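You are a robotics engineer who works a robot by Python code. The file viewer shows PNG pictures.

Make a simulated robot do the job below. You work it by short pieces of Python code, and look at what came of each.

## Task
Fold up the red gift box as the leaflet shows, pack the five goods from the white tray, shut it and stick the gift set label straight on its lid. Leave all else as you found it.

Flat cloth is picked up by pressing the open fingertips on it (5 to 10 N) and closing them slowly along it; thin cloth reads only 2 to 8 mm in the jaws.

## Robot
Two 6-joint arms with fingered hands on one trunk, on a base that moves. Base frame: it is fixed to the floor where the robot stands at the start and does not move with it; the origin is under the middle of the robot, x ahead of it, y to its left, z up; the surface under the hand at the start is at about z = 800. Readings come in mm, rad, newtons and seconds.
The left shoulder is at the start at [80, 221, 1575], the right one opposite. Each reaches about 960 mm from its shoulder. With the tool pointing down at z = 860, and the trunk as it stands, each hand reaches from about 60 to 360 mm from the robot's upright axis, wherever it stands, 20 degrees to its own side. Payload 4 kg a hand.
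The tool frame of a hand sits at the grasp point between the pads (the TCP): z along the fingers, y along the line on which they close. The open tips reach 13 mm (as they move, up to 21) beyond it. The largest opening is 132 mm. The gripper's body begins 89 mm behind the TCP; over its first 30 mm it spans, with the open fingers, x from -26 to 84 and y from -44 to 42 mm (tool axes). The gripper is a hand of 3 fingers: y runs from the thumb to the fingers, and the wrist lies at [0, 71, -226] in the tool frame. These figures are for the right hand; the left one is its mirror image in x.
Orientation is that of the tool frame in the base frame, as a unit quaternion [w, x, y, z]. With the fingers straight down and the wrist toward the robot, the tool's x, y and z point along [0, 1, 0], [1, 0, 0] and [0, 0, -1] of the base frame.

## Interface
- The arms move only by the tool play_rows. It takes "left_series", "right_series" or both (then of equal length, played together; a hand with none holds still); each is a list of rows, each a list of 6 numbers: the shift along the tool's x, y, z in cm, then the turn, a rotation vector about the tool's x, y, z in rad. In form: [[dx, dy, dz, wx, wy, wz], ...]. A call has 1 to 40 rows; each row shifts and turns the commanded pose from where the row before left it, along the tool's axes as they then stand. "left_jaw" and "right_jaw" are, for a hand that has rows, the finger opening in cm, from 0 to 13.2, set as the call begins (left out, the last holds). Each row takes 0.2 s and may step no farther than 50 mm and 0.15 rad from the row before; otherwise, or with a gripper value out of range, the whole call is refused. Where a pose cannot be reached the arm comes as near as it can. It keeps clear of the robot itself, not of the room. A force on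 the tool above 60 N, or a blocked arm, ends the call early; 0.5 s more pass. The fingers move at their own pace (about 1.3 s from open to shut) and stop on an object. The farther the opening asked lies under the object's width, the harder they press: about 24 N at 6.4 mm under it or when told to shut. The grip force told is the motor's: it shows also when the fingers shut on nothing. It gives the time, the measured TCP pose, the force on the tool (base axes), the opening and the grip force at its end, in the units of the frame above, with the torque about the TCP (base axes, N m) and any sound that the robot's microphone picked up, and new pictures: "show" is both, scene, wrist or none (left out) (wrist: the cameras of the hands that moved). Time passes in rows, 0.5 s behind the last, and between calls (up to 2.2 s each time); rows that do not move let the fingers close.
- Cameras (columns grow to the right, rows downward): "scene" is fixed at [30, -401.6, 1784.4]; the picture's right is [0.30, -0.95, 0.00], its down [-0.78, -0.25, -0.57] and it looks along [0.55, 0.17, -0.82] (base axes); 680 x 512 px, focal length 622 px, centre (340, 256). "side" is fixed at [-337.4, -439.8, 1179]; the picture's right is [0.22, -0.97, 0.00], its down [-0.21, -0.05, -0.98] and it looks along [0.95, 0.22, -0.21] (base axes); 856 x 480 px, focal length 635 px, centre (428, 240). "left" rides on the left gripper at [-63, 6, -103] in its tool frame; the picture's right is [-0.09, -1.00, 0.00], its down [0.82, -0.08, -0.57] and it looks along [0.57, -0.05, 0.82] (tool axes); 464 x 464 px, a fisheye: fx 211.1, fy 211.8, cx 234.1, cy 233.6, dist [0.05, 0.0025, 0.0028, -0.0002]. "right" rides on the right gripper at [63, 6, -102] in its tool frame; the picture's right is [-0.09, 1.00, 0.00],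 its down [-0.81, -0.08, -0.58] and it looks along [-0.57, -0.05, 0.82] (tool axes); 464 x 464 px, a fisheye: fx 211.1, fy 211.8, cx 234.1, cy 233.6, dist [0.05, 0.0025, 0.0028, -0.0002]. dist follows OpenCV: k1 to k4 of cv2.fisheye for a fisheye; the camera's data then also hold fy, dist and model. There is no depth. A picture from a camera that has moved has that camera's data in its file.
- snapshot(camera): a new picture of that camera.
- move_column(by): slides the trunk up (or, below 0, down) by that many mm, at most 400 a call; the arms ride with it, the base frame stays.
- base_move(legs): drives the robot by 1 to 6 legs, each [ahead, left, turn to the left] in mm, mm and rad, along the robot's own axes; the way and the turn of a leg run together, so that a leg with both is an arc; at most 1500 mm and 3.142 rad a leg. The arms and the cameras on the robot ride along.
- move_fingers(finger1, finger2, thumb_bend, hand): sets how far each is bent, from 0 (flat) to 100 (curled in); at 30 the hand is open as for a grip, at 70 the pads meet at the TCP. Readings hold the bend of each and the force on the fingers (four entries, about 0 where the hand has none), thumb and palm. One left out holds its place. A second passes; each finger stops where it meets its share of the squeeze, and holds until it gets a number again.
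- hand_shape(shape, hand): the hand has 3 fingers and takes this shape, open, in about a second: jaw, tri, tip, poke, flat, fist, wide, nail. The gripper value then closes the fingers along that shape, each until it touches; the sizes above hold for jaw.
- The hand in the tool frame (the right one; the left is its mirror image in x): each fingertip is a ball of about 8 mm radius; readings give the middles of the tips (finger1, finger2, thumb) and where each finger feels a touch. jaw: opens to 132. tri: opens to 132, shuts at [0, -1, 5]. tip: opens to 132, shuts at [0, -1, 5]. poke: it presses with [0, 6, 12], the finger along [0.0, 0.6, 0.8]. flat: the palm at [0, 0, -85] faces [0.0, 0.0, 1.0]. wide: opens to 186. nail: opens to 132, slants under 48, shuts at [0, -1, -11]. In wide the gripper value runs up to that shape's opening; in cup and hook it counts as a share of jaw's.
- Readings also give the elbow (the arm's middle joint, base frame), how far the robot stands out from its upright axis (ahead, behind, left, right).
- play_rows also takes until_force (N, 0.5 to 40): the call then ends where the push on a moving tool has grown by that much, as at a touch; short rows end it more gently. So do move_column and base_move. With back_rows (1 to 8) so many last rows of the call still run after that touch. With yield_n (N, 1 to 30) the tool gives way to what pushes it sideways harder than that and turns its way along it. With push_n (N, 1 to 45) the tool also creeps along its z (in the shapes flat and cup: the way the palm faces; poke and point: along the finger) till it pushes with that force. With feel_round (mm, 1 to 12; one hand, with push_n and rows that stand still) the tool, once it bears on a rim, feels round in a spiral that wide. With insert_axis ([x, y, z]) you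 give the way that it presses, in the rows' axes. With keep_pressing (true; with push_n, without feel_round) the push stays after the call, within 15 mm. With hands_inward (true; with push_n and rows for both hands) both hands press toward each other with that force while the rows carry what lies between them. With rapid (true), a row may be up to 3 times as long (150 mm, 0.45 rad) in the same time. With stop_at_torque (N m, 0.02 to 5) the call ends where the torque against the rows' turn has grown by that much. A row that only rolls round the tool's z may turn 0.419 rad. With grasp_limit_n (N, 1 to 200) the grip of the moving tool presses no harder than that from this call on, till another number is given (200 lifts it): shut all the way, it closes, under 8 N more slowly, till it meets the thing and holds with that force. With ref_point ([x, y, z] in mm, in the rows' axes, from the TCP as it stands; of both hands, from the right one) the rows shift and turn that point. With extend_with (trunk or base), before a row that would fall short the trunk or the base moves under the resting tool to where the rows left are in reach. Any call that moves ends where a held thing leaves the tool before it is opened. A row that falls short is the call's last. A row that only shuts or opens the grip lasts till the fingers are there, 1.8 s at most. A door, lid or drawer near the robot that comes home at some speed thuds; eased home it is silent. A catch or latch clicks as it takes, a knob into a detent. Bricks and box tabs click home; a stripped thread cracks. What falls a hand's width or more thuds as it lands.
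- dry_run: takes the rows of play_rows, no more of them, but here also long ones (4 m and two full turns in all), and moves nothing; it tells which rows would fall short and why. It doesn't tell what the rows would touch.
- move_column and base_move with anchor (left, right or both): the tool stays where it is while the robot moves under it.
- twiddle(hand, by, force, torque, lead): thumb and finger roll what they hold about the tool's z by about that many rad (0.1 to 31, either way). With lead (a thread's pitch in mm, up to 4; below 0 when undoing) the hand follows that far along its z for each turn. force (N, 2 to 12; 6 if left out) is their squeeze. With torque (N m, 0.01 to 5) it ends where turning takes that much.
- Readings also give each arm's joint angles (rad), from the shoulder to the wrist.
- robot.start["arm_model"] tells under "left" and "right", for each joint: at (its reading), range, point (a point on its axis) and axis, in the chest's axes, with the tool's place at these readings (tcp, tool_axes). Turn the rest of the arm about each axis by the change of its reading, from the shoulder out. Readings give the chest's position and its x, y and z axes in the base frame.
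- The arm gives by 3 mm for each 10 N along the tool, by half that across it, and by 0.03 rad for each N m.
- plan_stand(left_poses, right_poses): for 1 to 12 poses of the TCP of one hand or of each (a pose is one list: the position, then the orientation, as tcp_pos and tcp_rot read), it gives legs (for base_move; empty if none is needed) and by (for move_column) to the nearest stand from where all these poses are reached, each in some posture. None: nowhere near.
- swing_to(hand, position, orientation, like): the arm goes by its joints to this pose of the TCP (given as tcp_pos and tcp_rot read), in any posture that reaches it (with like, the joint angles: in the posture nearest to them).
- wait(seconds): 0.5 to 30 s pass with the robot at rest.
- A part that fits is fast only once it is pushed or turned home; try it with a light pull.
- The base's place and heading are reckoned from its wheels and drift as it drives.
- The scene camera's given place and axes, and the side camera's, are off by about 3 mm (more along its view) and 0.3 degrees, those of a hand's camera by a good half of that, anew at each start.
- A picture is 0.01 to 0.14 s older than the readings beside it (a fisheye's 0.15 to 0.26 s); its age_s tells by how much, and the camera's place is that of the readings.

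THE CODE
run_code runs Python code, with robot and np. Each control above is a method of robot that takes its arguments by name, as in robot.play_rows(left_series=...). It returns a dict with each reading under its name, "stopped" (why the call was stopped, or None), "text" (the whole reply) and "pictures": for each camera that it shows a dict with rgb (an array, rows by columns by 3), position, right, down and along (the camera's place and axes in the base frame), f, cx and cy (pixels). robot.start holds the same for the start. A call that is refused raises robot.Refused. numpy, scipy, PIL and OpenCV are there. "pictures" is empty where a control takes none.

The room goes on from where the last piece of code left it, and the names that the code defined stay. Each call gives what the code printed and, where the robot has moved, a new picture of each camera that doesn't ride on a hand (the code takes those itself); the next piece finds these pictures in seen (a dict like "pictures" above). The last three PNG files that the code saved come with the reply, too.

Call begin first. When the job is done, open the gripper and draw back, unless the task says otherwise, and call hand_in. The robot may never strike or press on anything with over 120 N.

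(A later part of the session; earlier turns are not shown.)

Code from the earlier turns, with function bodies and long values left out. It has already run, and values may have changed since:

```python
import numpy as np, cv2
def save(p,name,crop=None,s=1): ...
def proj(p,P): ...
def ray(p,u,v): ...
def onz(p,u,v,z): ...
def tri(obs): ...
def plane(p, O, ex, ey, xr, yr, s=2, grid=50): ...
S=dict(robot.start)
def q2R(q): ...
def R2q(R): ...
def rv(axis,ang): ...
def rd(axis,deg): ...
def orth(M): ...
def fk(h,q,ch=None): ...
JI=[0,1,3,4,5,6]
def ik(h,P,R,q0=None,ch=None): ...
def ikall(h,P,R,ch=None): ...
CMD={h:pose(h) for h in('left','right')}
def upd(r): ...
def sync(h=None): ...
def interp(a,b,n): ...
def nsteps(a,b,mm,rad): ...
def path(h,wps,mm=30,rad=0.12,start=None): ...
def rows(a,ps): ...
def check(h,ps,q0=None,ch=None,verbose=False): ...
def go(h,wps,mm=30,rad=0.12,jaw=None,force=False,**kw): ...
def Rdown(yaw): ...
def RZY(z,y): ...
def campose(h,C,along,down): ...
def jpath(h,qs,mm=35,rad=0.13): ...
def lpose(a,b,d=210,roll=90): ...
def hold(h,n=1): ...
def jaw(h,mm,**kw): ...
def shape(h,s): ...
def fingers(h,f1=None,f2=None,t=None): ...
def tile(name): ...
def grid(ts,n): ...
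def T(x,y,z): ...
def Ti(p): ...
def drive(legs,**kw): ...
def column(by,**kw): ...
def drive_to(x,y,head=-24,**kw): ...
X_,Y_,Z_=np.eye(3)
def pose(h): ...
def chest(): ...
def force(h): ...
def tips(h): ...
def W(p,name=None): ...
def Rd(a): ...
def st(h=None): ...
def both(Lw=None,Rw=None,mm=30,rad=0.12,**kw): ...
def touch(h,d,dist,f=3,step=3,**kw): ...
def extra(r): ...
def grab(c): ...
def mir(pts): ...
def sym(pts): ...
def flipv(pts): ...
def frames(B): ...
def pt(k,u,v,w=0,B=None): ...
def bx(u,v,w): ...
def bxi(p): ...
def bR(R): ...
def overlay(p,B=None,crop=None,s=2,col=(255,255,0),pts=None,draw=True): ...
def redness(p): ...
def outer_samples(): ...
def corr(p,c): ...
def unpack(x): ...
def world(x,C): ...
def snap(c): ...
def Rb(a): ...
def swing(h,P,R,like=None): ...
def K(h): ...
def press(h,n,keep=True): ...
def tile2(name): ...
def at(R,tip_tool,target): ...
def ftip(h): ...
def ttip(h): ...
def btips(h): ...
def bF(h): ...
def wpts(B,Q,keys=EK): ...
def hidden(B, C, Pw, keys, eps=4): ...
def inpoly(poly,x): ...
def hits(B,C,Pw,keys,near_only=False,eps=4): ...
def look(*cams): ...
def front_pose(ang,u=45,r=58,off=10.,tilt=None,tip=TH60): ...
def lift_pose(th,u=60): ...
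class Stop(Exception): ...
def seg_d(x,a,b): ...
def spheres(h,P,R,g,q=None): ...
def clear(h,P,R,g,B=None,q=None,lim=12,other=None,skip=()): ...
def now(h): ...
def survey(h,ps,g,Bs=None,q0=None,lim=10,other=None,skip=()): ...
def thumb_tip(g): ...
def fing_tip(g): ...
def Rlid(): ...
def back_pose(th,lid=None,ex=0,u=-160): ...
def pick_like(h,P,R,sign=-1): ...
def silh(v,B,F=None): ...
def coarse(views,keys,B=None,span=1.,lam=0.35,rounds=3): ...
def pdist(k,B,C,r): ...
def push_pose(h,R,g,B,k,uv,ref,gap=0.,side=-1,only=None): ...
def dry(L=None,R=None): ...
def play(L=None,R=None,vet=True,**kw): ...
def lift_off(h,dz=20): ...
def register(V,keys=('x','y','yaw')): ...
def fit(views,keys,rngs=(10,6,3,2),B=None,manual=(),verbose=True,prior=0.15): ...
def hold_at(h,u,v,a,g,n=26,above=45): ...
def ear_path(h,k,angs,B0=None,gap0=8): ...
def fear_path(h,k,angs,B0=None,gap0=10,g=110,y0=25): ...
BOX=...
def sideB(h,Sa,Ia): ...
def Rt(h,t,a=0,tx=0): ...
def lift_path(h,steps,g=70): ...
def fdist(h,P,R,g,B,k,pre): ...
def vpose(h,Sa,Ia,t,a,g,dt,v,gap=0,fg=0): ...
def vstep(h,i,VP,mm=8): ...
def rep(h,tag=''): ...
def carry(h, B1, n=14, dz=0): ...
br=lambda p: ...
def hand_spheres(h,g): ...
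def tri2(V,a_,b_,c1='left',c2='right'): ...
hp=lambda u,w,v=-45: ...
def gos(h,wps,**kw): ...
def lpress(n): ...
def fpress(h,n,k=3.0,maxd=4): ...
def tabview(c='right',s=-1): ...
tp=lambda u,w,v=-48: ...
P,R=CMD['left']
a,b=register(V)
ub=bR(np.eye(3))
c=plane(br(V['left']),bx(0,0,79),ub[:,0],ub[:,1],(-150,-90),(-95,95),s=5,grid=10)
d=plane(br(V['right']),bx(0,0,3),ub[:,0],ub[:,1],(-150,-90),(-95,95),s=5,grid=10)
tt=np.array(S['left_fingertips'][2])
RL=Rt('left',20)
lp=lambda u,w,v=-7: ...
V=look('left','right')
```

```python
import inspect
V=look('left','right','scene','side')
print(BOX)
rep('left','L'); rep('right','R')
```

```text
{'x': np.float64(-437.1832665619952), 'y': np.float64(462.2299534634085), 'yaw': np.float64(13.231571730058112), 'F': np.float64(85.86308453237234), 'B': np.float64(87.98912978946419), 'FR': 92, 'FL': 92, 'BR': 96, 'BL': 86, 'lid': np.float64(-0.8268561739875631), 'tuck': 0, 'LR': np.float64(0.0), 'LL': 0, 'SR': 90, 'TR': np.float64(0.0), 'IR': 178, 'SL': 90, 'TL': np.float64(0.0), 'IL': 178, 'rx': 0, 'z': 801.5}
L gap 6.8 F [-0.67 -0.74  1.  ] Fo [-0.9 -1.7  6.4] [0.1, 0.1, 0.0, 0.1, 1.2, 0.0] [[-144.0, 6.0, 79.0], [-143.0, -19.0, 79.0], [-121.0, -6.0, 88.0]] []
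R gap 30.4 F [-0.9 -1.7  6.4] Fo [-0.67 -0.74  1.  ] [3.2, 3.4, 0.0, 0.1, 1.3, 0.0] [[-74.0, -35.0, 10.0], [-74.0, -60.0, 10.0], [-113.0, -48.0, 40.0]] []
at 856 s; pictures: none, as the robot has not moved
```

```python
a=np.hstack([br(V['left'])['rgb'],br(V['right'])['rgb']]); save(a,'a.png',s=2)
save(V['scene'],'b.png',s=1.5); save(V['side'],'c.png',s=1.5)
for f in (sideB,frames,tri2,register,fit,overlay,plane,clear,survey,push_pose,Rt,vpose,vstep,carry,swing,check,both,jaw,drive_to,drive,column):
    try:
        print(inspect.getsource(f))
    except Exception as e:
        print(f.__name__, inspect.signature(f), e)
```

```text
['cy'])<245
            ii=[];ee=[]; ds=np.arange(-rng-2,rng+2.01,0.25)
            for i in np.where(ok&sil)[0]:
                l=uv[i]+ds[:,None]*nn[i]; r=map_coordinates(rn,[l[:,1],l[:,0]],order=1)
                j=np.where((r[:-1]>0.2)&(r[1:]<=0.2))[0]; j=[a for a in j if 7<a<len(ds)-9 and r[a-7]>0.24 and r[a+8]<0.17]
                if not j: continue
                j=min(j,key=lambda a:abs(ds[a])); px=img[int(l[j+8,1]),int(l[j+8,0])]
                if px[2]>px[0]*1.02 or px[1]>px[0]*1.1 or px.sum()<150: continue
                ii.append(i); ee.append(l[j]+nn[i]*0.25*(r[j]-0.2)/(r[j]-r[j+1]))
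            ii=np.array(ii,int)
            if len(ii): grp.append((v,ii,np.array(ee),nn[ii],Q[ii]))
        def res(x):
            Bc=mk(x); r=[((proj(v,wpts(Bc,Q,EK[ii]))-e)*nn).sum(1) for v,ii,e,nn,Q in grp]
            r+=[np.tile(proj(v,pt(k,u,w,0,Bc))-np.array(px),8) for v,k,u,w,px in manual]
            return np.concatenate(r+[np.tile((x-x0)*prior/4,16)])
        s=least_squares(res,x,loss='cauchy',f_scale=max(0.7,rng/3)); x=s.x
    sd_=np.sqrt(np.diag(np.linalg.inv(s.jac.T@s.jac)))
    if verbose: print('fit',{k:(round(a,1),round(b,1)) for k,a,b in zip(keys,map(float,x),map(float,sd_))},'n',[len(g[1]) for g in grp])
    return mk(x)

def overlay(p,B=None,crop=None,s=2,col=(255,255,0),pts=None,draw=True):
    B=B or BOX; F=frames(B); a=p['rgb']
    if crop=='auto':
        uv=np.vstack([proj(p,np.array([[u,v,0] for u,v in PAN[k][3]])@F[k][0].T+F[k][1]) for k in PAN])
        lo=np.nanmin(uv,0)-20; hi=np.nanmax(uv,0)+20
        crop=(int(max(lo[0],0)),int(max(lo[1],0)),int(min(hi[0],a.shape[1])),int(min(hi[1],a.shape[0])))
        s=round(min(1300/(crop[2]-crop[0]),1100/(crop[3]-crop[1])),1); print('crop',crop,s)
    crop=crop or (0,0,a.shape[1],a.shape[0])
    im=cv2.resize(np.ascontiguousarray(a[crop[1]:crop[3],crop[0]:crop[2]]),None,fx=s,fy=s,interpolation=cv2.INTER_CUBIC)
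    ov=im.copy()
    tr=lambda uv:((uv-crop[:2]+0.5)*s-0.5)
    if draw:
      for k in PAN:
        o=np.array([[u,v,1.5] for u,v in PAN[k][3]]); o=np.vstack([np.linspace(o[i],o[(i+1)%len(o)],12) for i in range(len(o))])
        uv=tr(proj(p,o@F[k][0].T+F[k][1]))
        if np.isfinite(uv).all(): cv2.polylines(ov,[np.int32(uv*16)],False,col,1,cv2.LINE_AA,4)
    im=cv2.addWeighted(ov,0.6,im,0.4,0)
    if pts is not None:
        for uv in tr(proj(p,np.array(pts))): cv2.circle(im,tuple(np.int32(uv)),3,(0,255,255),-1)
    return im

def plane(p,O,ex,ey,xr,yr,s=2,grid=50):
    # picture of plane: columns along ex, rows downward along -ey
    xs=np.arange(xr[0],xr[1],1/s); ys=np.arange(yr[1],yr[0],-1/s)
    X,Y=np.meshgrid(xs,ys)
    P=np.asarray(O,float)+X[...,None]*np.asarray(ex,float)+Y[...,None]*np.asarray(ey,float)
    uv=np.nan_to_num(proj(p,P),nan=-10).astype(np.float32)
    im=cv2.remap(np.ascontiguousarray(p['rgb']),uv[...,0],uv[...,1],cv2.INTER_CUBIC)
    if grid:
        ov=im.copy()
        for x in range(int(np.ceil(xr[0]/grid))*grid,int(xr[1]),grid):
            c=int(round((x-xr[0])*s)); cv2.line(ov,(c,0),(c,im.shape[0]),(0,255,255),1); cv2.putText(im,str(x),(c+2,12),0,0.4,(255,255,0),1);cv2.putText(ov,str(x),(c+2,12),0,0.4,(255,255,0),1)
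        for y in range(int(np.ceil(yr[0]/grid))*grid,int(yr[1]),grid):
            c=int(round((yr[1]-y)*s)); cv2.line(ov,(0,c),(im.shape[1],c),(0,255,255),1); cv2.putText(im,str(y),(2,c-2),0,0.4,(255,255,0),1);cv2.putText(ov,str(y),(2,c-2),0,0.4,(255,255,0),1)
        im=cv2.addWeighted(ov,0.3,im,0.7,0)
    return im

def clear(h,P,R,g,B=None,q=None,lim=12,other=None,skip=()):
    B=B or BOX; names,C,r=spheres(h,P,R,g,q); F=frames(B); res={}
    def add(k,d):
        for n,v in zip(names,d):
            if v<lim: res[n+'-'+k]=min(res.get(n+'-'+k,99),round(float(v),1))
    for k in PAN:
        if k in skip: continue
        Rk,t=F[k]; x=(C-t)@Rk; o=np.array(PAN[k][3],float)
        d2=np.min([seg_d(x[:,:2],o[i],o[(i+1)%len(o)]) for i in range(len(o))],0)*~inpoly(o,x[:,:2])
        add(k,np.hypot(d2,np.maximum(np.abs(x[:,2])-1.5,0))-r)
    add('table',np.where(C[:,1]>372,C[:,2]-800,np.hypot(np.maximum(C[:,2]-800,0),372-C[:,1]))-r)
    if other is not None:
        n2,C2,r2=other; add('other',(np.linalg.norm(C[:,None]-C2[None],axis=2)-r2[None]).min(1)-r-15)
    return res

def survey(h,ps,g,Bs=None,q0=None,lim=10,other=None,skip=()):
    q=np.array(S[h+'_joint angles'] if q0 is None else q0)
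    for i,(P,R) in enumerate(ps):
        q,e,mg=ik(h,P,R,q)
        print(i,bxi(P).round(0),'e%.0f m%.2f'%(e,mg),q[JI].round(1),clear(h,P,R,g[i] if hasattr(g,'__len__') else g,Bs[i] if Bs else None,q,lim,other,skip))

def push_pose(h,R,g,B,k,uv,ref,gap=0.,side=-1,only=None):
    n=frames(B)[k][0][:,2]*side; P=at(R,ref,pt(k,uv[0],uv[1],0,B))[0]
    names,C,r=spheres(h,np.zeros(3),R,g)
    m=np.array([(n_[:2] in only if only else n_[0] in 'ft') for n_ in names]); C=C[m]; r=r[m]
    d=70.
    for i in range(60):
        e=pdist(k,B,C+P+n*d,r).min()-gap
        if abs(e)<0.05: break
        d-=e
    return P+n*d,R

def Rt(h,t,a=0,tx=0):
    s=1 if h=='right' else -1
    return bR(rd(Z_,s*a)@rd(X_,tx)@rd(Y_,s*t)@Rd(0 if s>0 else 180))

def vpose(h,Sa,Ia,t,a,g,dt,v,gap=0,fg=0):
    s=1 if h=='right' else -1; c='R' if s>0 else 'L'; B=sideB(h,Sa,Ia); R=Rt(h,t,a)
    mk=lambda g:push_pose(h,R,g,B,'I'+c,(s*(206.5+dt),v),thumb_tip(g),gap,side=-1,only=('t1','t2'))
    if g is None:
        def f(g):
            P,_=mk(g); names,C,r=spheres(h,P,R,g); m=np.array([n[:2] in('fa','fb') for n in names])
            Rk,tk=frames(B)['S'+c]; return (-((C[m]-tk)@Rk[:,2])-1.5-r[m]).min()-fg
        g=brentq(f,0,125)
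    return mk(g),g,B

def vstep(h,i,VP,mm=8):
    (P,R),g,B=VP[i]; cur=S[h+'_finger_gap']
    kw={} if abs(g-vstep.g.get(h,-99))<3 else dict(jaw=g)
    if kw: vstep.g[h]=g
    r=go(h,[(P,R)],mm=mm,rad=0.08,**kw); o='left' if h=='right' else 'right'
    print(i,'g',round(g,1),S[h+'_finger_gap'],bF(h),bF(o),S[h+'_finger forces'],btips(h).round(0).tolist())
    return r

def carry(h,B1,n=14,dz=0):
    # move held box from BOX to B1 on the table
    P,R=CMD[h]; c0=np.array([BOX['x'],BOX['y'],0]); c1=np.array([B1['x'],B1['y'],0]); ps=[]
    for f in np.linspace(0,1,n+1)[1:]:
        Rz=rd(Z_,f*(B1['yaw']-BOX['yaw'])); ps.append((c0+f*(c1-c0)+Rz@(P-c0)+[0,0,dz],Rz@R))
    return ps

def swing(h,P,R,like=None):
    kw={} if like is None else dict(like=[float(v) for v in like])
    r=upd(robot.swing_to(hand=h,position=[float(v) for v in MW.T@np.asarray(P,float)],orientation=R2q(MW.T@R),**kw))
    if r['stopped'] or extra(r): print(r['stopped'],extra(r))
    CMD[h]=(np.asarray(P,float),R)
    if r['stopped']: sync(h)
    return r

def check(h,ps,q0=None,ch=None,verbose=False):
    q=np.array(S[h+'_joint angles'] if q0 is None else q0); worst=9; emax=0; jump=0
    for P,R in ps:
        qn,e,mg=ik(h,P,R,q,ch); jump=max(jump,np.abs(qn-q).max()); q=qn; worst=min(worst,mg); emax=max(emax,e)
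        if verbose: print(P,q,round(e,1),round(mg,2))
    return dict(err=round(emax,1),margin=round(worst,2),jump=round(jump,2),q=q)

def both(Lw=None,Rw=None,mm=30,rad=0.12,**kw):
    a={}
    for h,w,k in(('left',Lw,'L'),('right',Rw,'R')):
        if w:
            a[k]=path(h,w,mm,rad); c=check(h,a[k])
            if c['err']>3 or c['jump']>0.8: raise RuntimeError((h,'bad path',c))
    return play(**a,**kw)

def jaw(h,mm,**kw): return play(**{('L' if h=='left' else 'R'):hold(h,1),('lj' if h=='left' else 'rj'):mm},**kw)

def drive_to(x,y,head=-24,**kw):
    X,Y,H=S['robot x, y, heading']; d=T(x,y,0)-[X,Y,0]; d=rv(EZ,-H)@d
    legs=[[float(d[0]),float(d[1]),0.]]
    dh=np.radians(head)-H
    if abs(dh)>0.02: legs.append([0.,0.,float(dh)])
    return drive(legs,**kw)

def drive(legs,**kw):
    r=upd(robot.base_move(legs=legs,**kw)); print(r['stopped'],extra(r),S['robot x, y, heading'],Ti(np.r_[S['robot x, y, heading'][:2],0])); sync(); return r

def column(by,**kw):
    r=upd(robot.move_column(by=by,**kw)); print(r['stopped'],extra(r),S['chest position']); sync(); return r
at 856 s; pictures: a.png, b.png, c.png
```

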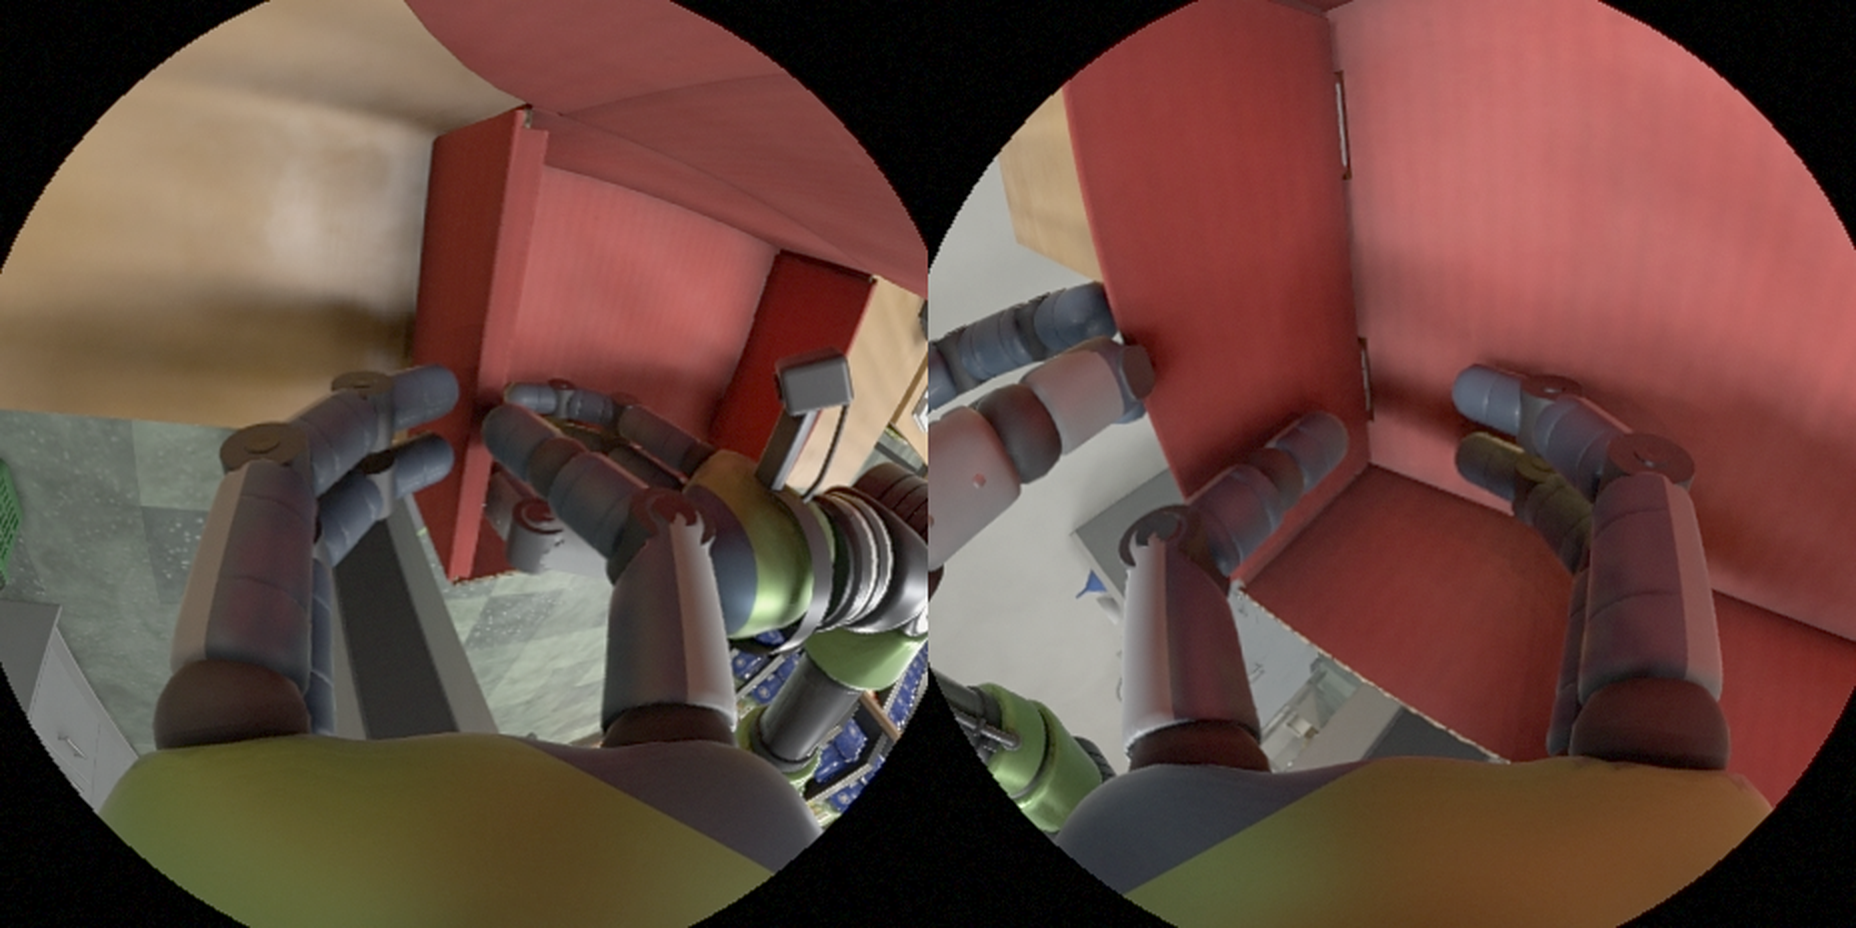

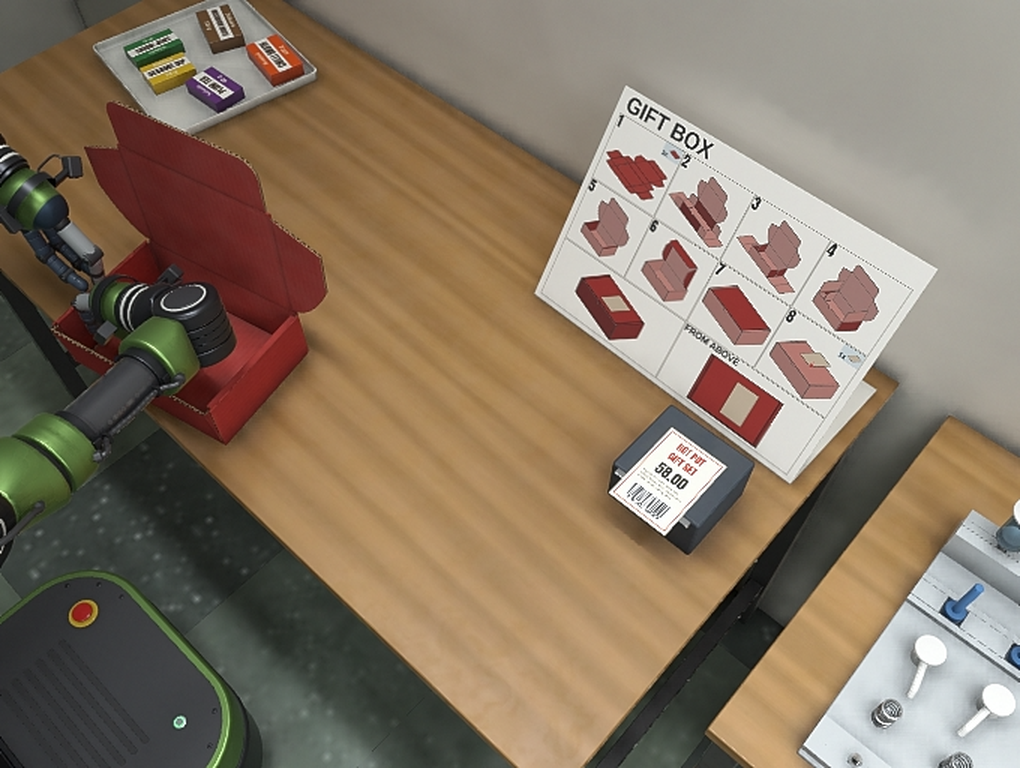

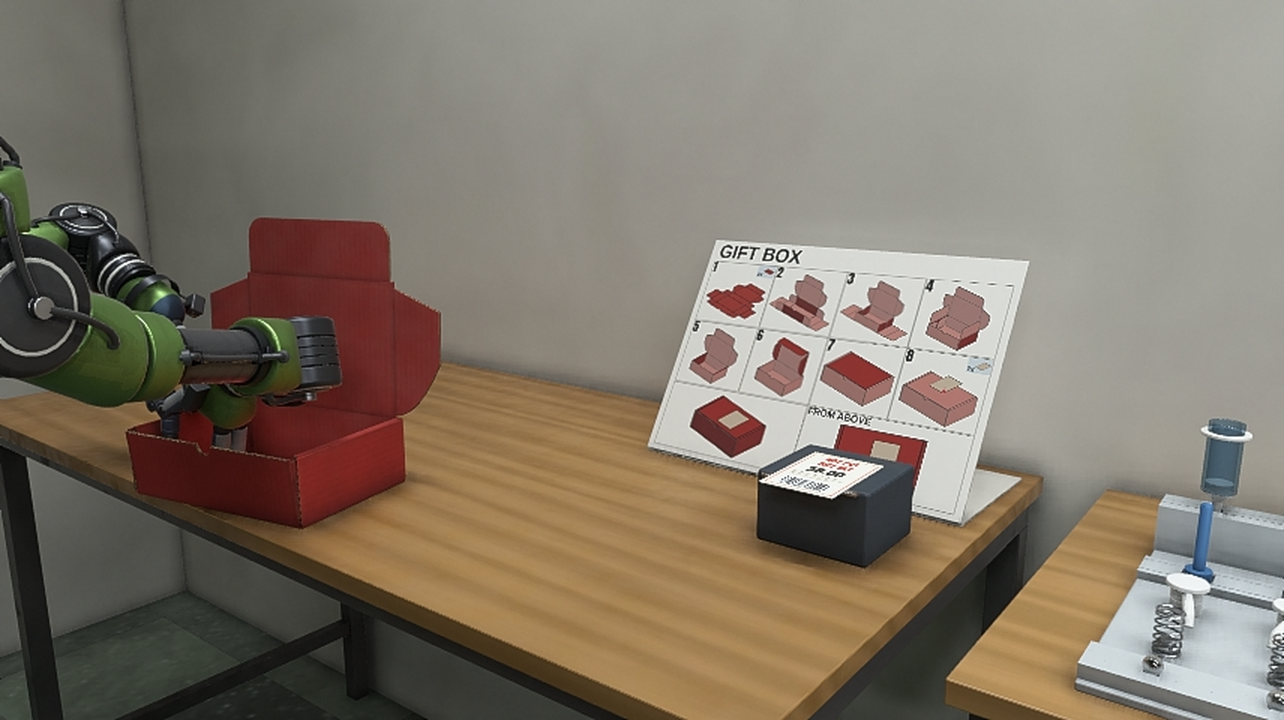

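```python
ims=[tabview('right')]
def step_down(d,du=0):
    P,R=CMD['left']; f0=bF('left')[2]
    gos('left',[(P+[0,0,-d]+ub[:,0]*du,R)],mm=2)
    print(bF('left'),S['left_finger forces'],btips('left').round(1).tolist(),'R',bF('right'),S['right_finger forces'][4])
    if d>0 and bF('left')[2]<f0-3: raise Stop('slip')
for i in range(4):
    step_down(1.5)
    if bF('left')[2]>14: break
ims.append(tabview('right'))
V=look('left','right')
save(np.hstack(ims),'a.png'); save(np.hstack([br(V['left'])['rgb'],br(V['right'])['rgb']]),'b.png',s=2)
```

```text
[0.27 1.27 2.6 ] [0.0, 0.0, 0.0, 0.1, 2.6, 0.0] [[-145.4, 6.1, 78.1], [-144.1, -19.1, 77.7], [-120.4, -5.4, 88.7]] R [-0.61 -0.01  4.9 ] 0.9
[ 1.45 -0.64  6.4 ] [0.0, 0.0, 0.1, 0.1, 5.9, 0.0] [[-144.5, 6.4, 77.2], [-143.3, -18.8, 76.8], [-119.3, -5.8, 87.3]] R [0.7  1.15 3.2 ] 0.7
[ 1.54 -0.62  6.6 ] [0.0, 0.0, 0.1, 0.0, 6.8, 0.0] [[-142.9, 6.6, 75.2], [-141.6, -18.6, 74.8], [-119.9, -5.5, 84.0]] R [0.8  0.05 2.5 ] 0.9
[ 2.72 -0.4   4.7 ] [0.0, 0.1, 0.1, 0.0, 5.4, 0.1] [[-144.2, 7.1, 73.6], [-143.0, -18.1, 73.2], [-119.7, -5.1, 83.2]] R [ 0.82 -0.05  1.  ] 0.5
at 859 s; pictures: scene, side, a.png, b.png
```

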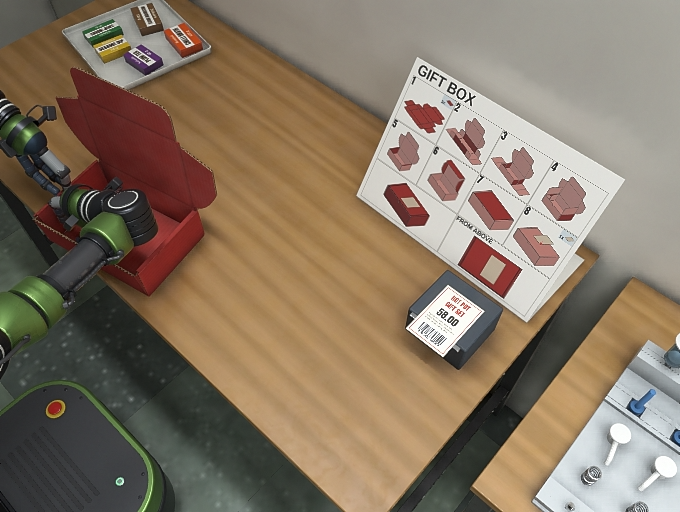

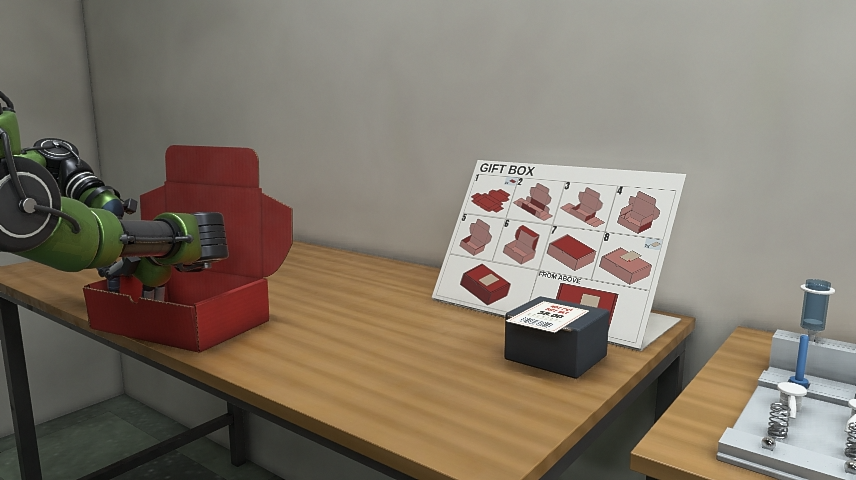

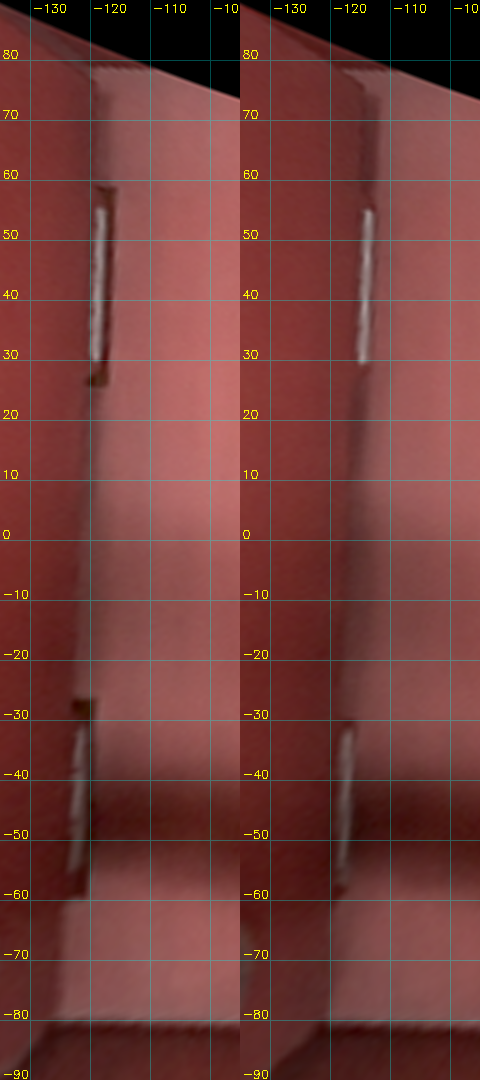

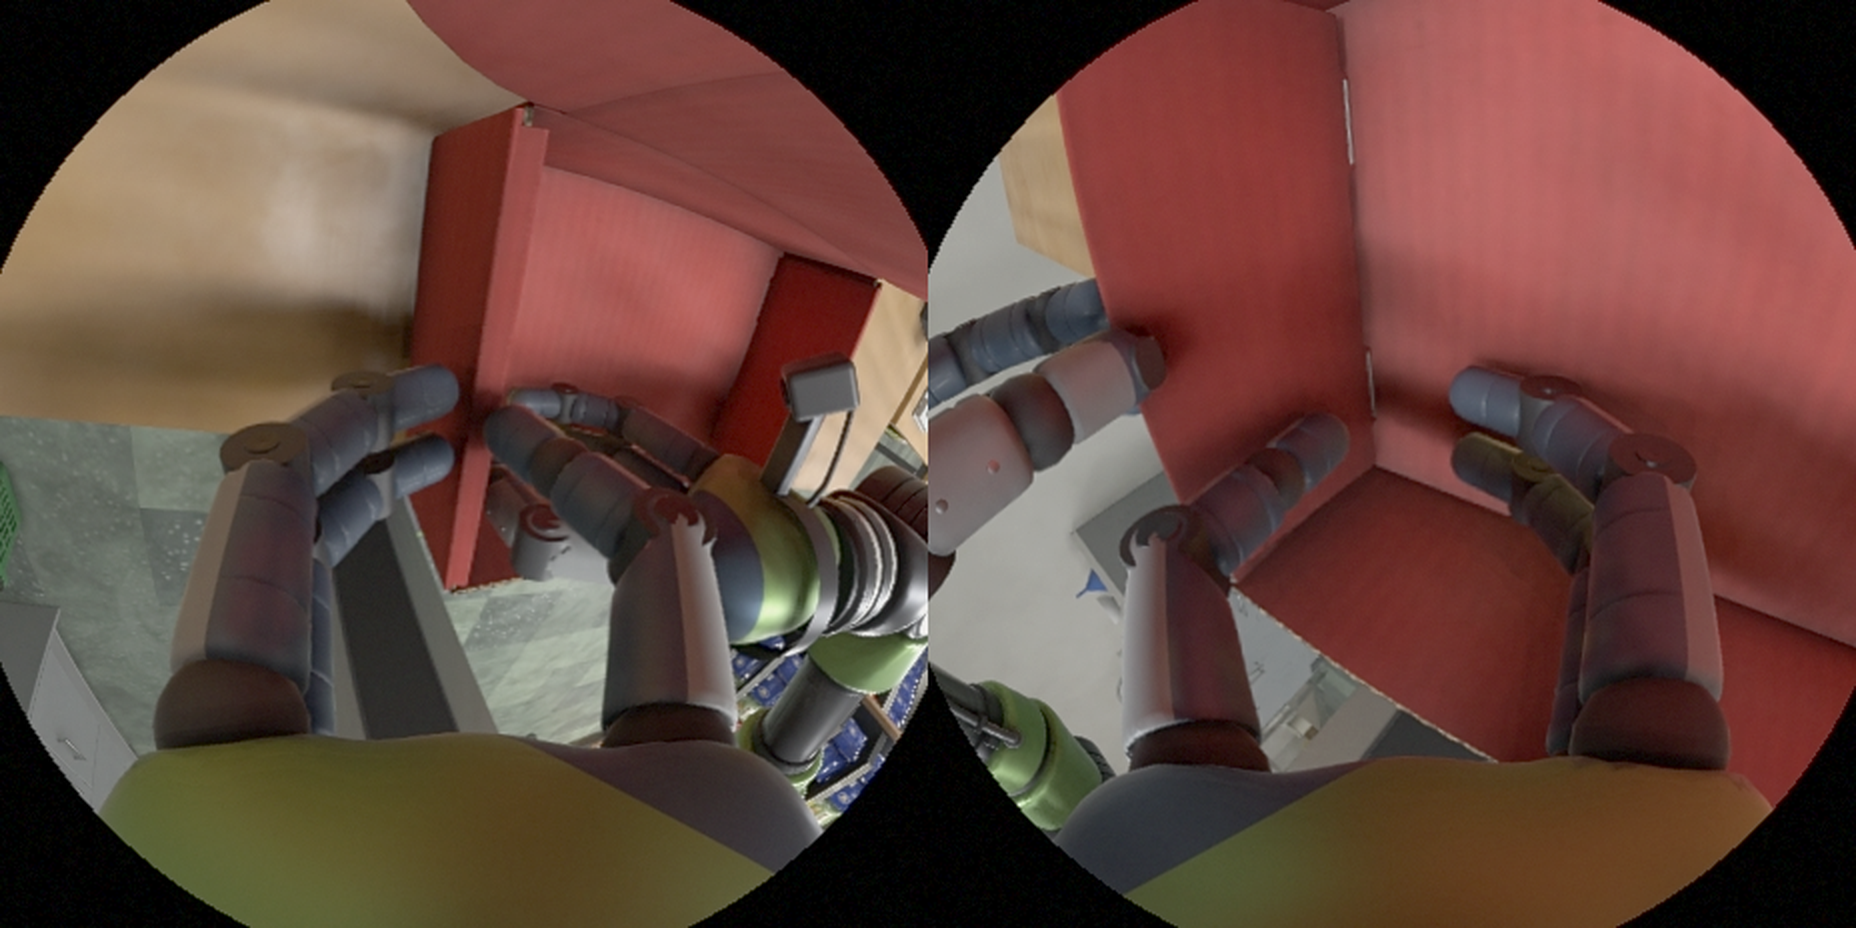

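```python
lift_off('left',25)
rep('left'); rep('right')
for g in (8,30,60,100):
    n,C,r=spheres('left',np.zeros(3),np.eye(3),g)
    print(g,[(a,c.round(0).tolist(),round(float(b),1)) for a,c,b in zip(n,C,r) if a[:2] in('fa','t1','t2','t0')])
print(S['left_joint angles'],S['right_joint angles'])
save(tabview('right'),'a.png')
```

```text
gap 6.1 F [-0.29  0.45 -0.3 ] Fo [ 0.84 -0.15  1.3 ] [0.0, 0.0, 0.1, 0.1, 0.0, 0.0] [[-146.0, 7.0, 97.0], [-145.0, -19.0, 97.0], [-122.0, -6.0, 106.0]] []
 gap 30.0 F [ 0.84 -0.15  1.3 ] Fo [-0.29  0.45 -0.3 ] [0.6, 0.5, 0.0, 0.1, 0.6, 0.1] [[-76.0, -35.0, 12.0], [-75.0, -58.0, 12.0], [-113.0, -46.0, 40.0]] []
8 [('fa1', [12.0, 28.0, -84.0], 12.0), ('fa1', [12.0, 31.0, -72.0], 12.0), ('fa1', [12.0, 34.0, -59.0], 12.0), ('fa1', [12.0, 36.0, -47.0], 12.0), ('fa1', [12.0, 39.0, -34.0], 12.0), ('fa2', [12.0, 39.0, -34.0], 11.0), ('fa2', [12.0, 34.0, -24.0], 10.7), ('fa2', [12.0, 29.0, -14.0], 10.3), ('fa2', [12.0, 25.0, -4.0], 10.0), ('fa3', [12.0, 25.0, -4.0], 9.0), ('fa3', [12.0, 18.0, 1.0], 8.5), ('fa3', [12.0, 12.0, 5.0], 8.0), ('t1', [0.0, -30.0, -85.0], 12.0), ('t1', [0.0, -34.0, -73.0], 12.0), ('t1', [0.0, -37.0, -61.0], 12.0), ('t1', [0.0, -41.0, -49.0], 12.0), ('t1', [0.0, -44.0, -37.0], 12.0), ('t2', [0.0, -44.0, -37.0], 11.0), ('t2', [0.0, -39.0, -30.0], 10.5), ('t2', [0.0, -34.0, -23.0], 10.0), ('t2', [0.0, -29.0, -17.0], 9.5), ('t2', [0.0, -23.0, -10.0], 9.0), ('t2', [0.0, -18.0, -3.0], 8.5), ('t2', [0.0, -13.0, 4.0], 8.0)]
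30 [('fa1', [12.0, 28.0, -84.0], 12.0), ('fa1', [12.0, 32.0, -72.0], 12.0), ('fa1', [12.0, 37.0, -60.0], 12.0), ('fa1', [12.0, 41.0, -49.0], 12.0), ('fa1', [12.0, 46.0, -37.0], 12.0), ('fa2', [12.0, 46.0, -37.0], 11.0), ('fa2', [12.0, 42.0, -26.0], 10.7), ('fa2', [12.0, 38.0, -16.0], 10.3), ('fa2', [12.0, 34.0, -5.0], 10.0), ('fa3', [12.0, 34.0, -5.0], 9.0), ('fa3', [12.0, 29.0, 0.0], 8.5), ('fa3', [12.0, 23.0, 5.0], 8.0), ('t1', [0.0, -30.0, -85.0], 12.0), ('t1', [0.0, -35.0, -74.0], 12.0), ('t1', [0.0, -40.0, -63.0], 12.0), ('t1', [0.0, -46.0, -52.0], 12.0), ('t1', [0.0, -51.0, -40.0], 12.0), ('t2', [0.0, -51.0, -40.0], 11.0), ('t2', [0.0, -46.0, -33.0], 10.5), ('t2', [0.0, -42.0, -26.0], 10.0), ('t2', [0.0, -38.0, -18.0], 9.5), ('t2', [0.0, -33.0, -11.0], 9.0), ('t2', [0.0, -29.0, -3.0], 8.5), ('t2', [0.0, -24.0, 4.0], 8.0)]
60 [('fa1', [12.0, 28.0, -84.0], 12.0), ('fa1', [12.0, 34.0, -73.0], 12.0), ('fa1', [12.0, 41.0, -62.0], 12.0), ('fa1', [12.0, 48.0, -52.0], 12.0), ('fa1', [12.0, 54.0, -41.0], 12.0), ('fa2', [12.0, 54.0, -41.0], 11.0), ('fa2', [12.0, 52.0, -30.0], 10.7), ('fa2', [12.0, 50.0, -18.0], 10.3), ('fa2', [12.0, 48.0, -7.0], 10.0), ('fa3', [12.0, 48.0, -7.0], 9.0), ('fa3', [12.0, 43.0, -1.0], 8.5), ('fa3', [12.0, 38.0, 5.0], 8.0), ('t1', [0.0, -30.0, -85.0], 12.0), ('t1', [0.0, -38.0, -75.0], 12.0), ('t1', [0.0, -45.0, -65.0], 12.0), ('t1', [0.0, -52.0, -55.0], 12.0), ('t1', [0.0, -60.0, -45.0], 12.0), ('t2', [0.0, -60.0, -45.0], 11.0), ('t2', [0.0, -56.0, -37.0], 10.5), ('t2', [0.0, -53.0, -29.0], 10.0), ('t2', [0.0, -50.0, -20.0], 9.5), ('t2', [0.0, -46.0, -12.0], 9.0), ('t2', [0.0, -42.0, -4.0], 8.5), ('t2', [0.0, -39.0, 4.0], 8.0)]
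100 [('fa1', [12.0, 28.0, -84.0], 12.0), ('fa1', [12.0, 35.0, -73.0], 12.0), ('fa1', [12.0, 42.0, -62.0], 12.0), ('fa1', [12.0, 49.0, -52.0], 12.0), ('fa1', [12.0, 56.0, -41.0], 12.0), ('fa2', [12.0, 56.0, -41.0], 11.0), ('fa2', [12.0, 57.0, -30.0], 10.7), ('fa2', [12.0, 58.0, -19.0], 10.3), ('fa2', [12.0, 60.0, -9.0], 10.0), ('fa3', [12.0, 60.0, -9.0], 9.0), ('fa3', [12.0, 59.0, -2.0], 8.5), ('fa3', [12.0, 58.0, 5.0], 8.0), ('t1', [0.0, -30.0, -85.0], 12.0), ('t1', [0.0, -38.0, -75.0], 12.0), ('t1', [0.0, -45.0, -65.0], 12.0), ('t1', [0.0, -52.0, -55.0], 12.0), ('t1', [0.0, -60.0, -44.0], 12.0), ('t2', [0.0, -60.0, -44.0], 11.0), ('t2', [0.0, -60.0, -36.0], 10.5), ('t2', [0.0, -60.0, -28.0], 10.0), ('t2', [0.0, -60.0, -20.0], 9.5), ('t2', [0.0, -59.0, -12.0], 9.0), ('t2', [0.0, -59.0, -4.0], 8.5), ('t2', [0.0, -59.0, 4.0], 8.0)]
[0.148, -0.164, 0.0, 1.904, -2.101, 1.581, -1.381] [-0.3, 0.04, 0.0, 1.335, 1.328, -1.457, 1.395]
at 861 s; pictures: scene, side, a.png
```

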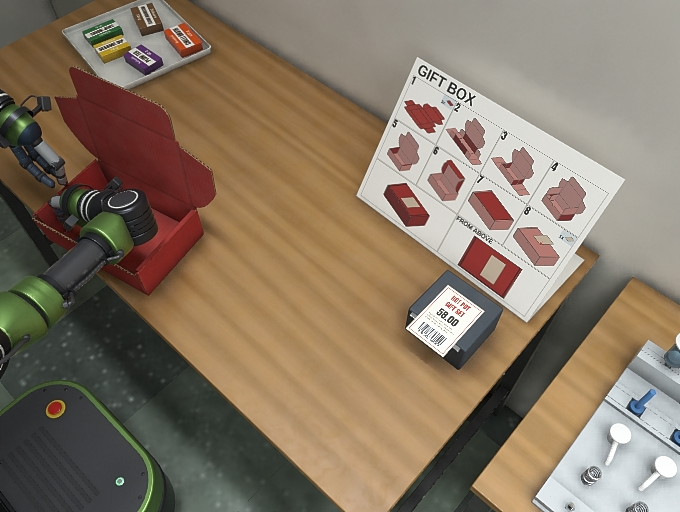

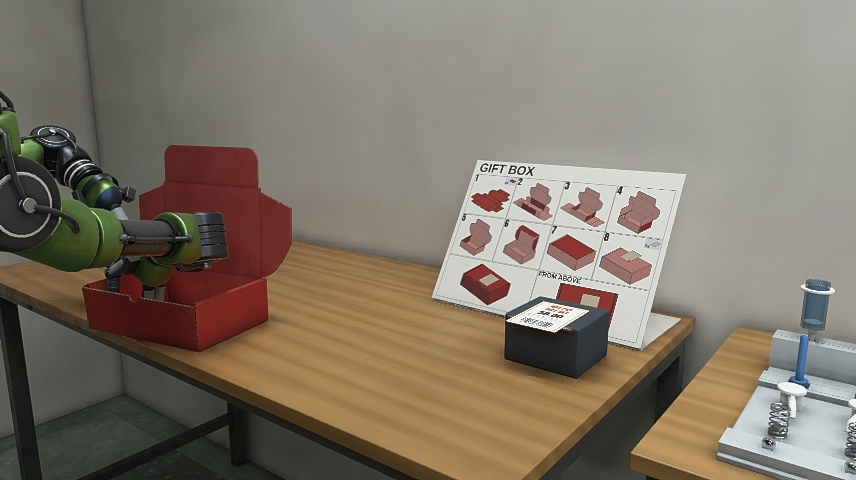

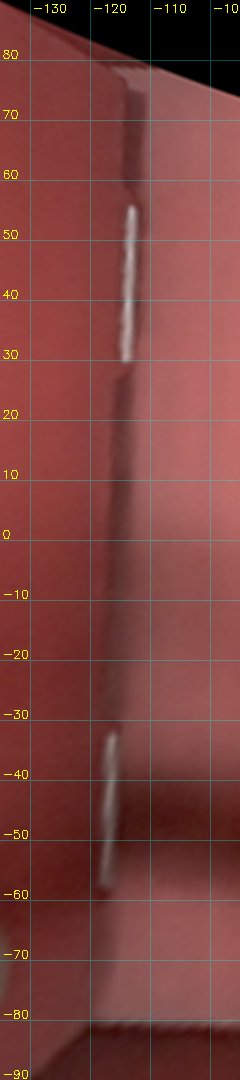

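```python
V=look()
a,b=register(V)
def RA(yaw,tilt=90):
    # left: z toward +u turned by yaw toward +v, camera (-x) up
    z=rd(Z_,yaw)@np.array([np.sin(np.radians(tilt)),0,-np.cos(np.radians(tilt))]); y=rd(Z_,yaw)@Y_
    return bR(RZY(z,y))
for yaw in (0,15,30,45):
  for g in (60,100):
    R=RA(yaw); ref=np.array([12,g/2+8,-8.]) if g==100 else np.array([12,48,-15.])
    P,R=at(R,ref,bx(-122,5,92))
    print(yaw,g,R[:,0].round(2),bxi(P).round(0))
    for q,e,mg in ikall('left',P,R):
        print('   ',q[JI].round(2),round(mg,2),clear('left',P,R,g,None,q,12,now('right')))
```

```text
fit {'x': (-444.7, 0.3), 'y': (456.5, 0.3), 'yaw': (11.5, 0.1)} n [95, 33]
fit {'x': (-441.1, 0.3), 'y': (456.3, 0.3), 'yaw': (11.1, 0.1)} n [225, 220]
0 60 [-0. -0. -1.] [-107.  -43.  104.]
0 100 [-0. -0. -1.] [-114.  -53.  104.]
15 60 [-0. -0. -1.] [-95. -37. 104.]
15 100 [-0. -0. -1.] [-99. -49. 104.]
30 60 [-0. -0. -1.] [-85. -29. 104.]
    [ 0.26 -0.23  1.39 -1.65  1.75  2.72] 0.25 {'fa2-SL': 4.7, 'fa3-SL': 8.2, 'fa2-TL': 3.2, 'fa3-TL': 5.0, 'fa2-IL': 5.0, 'fa3-IL': 6.0, 't2-other': -15.8}
    [ 0.26 -0.23  1.39  1.49 -1.75 -0.42] 0.25 {'fa2-SL': 4.7, 'fa3-SL': 8.2, 'fa2-TL': 3.2, 'fa3-TL': 5.0, 'fa2-IL': 5.0, 'fa3-IL': 6.0, 't2-other': -15.8}
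30 100 [-0. -0. -1.] [-86. -41. 104.]
    [ 0.27 -0.26  1.41 -1.66  1.76  2.71] 0.25 {'fa2-SL': 5.0, 'fa3-SL': 6.0, 'fa2-TL': 3.5, 'fa3-TL': 4.5, 'fa2-IL': 5.2, 'fa3-IL': 6.2, 'fa1-other': 11.6, 't2-other': -6.0}
    [ 0.27 -0.26  1.41  1.48 -1.76 -0.43] 0.25 {'fa2-SL': 5.0, 'fa3-SL': 6.0, 'fa2-TL': 3.5, 'fa3-TL': 4.5, 'fa2-IL': 5.2, 'fa3-IL': 6.2, 'fa1-other': 11.6, 't2-other': -6.0}
45 60 [-0. -0. -1.] [-77. -18. 104.]
    [ 0.12 -0.35  1.47 -1.49  1.39  2.69] 0.31 {'fa1-SL': 11.5, 'fa2-SL': 4.7, 'fa3-SL': 7.6, 'body-SL': 12.0, 'fa1-TL': 11.8, 'fa2-TL': 3.2, 'fa3-TL': 4.7, 'fa2-IL': 4.9, 'fa3-IL': 5.9, 'fa1-other': 4.1, 'fb1-other': 10.5, 't1-other': 2.5, 't2-other': -26.3}
    [ 0.12 -0.35  1.47  1.66 -1.39 -0.45] 0.62 {'fa1-SL': 11.5, 'fa2-SL': 4.7, 'fa3-SL': 7.6, 'body-SL': 12.0, 'fa1-TL': 11.8, 'fa2-TL': 3.2, 'fa3-TL': 4.7, 'fa2-IL': 4.9, 'fa3-IL': 5.9, 'fa1-other': 4.1, 'fb1-other': 10.5, 't1-other': 2.5, 't2-other': -26.3}
45 100 [-0. -0. -1.] [-75. -30. 104.]
    [ 0.11 -0.37  1.49 -1.48  1.38  2.68] 0.32 {'fa1-SL': 10.8, 'fa2-SL': 5.0, 'fa3-SL': 6.0, 'fa1-TL': 11.0, 'fa2-TL': 3.5, 'fa3-TL': 4.5, 'fa2-IL': 5.3, 'fa3-IL': 6.3, 'fa1-other': 0.5, 'fa2-other': 5.3, 'fb1-other': 7.3, 'fb2-other': 11.6, 't1-other': 5.0, 't2-other': -24.5}
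    [ 0.11 -0.37  1.49  1.66 -1.38 -0.46] 0.63 {'fa1-SL': 10.8, 'fa2-SL': 5.0, 'fa3-SL': 6.0, 'fa1-TL': 11.0, 'fa2-TL': 3.5, 'fa3-TL': 4.5, 'fa2-IL': 5.3, 'fa3-IL': 6.3, 'fa1-other': 0.5, 'fa2-other': 5.3, 'fb1-other': 7.3, 'fb2-other': 11.6, 't1-other': 5.0, 't2-other': -24.5}
at 861 s; pictures: none, as the robot has not moved
```

```python
BOX.update(x=-444.0,y=456.5,yaw=11.4); ub=rd(Z_,BOX['yaw'])
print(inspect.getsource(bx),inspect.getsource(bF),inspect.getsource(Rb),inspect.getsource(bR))
sync('left')
RL=Rt('left',34); ref=np.array([0,17.,1.])
lq=lambda u,w,v=2: at(RL,ref,bx(u,v,w))
survey('left',[lq(-120,105),lq(-120,90)],8,lim=12,other=now('right'))
rep('left');rep('right')
```

```text
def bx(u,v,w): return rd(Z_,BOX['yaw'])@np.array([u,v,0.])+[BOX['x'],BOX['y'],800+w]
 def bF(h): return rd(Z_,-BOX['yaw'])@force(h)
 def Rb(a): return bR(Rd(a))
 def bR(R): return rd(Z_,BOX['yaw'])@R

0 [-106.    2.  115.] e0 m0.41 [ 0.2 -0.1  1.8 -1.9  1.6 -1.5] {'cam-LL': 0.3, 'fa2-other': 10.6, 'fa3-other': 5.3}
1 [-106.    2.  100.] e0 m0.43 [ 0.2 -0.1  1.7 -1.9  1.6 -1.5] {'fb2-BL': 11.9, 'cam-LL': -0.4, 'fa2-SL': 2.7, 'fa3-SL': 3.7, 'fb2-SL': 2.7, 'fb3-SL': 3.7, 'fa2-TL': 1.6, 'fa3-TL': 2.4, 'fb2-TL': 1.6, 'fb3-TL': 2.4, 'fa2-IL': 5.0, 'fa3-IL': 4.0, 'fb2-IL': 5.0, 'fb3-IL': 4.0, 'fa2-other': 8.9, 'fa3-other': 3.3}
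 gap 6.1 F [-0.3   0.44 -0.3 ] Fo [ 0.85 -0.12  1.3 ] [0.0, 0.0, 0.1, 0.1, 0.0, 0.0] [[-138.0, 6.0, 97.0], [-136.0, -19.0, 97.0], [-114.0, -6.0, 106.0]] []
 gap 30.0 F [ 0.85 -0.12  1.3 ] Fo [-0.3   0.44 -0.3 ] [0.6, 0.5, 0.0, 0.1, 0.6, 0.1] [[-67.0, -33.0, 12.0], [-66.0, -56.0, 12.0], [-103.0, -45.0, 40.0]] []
at 861 s; pictures: none, as the robot has not moved
```

```python
lq=lambda u,w,v=-8: at(RL,ref,bx(u,v,w))
survey('left',[lq(-120,105),lq(-120,90)],8,lim=8,other=now('right'))
gos('left',[lq(-122,104)],mm=8,rad=0.06)
rep('left')
V=look('left','right')
pl=br(V['left'])
save(np.hstack([pl['rgb'],br(V['right'])['rgb']]),'b.png',s=2)
save(plane(pl,bx(0,0,81),ub[:,0],ub[:,1],(-160,-90),(-90,90),s=6,grid=10),'a.png')
```

```text
0 [-106.   -8.  115.] e0 m0.41 [ 0.2 -0.2  1.8 -1.9  1.6 -1.5] {'fa2-other': 3.6, 'fa3-other': -3.2, 't2-other': 7.8}
1 [-106.   -8.  100.] e0 m0.43 [ 0.2 -0.1  1.8 -1.9  1.6 -1.5] {'fa2-SL': 2.7, 'fa3-SL': 3.7, 'fb2-SL': 2.7, 'fb3-SL': 3.7, 'fa2-TL': 1.6, 'fa3-TL': 2.4, 'fb2-TL': 1.6, 'fb3-TL': 2.4, 'fa2-IL': 5.0, 'fa3-IL': 4.0, 'fb2-IL': 5.0, 'fb3-IL': 4.0, 'fa2-other': 1.6, 'fa3-other': -5.8, 't2-other': 3.3}
 gap 7.1 F [ 0.27 -0.76 -0.1 ] Fo [0.19 0.97 2.5 ] [0.0, 0.0, 0.0, 0.0, 0.0, 0.1] [[-117.0, 5.0, 103.0], [-115.0, -20.0, 103.0], [-96.0, -8.0, 117.0]] []
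at 862 s; pictures: scene, side, b.png, a.png
```

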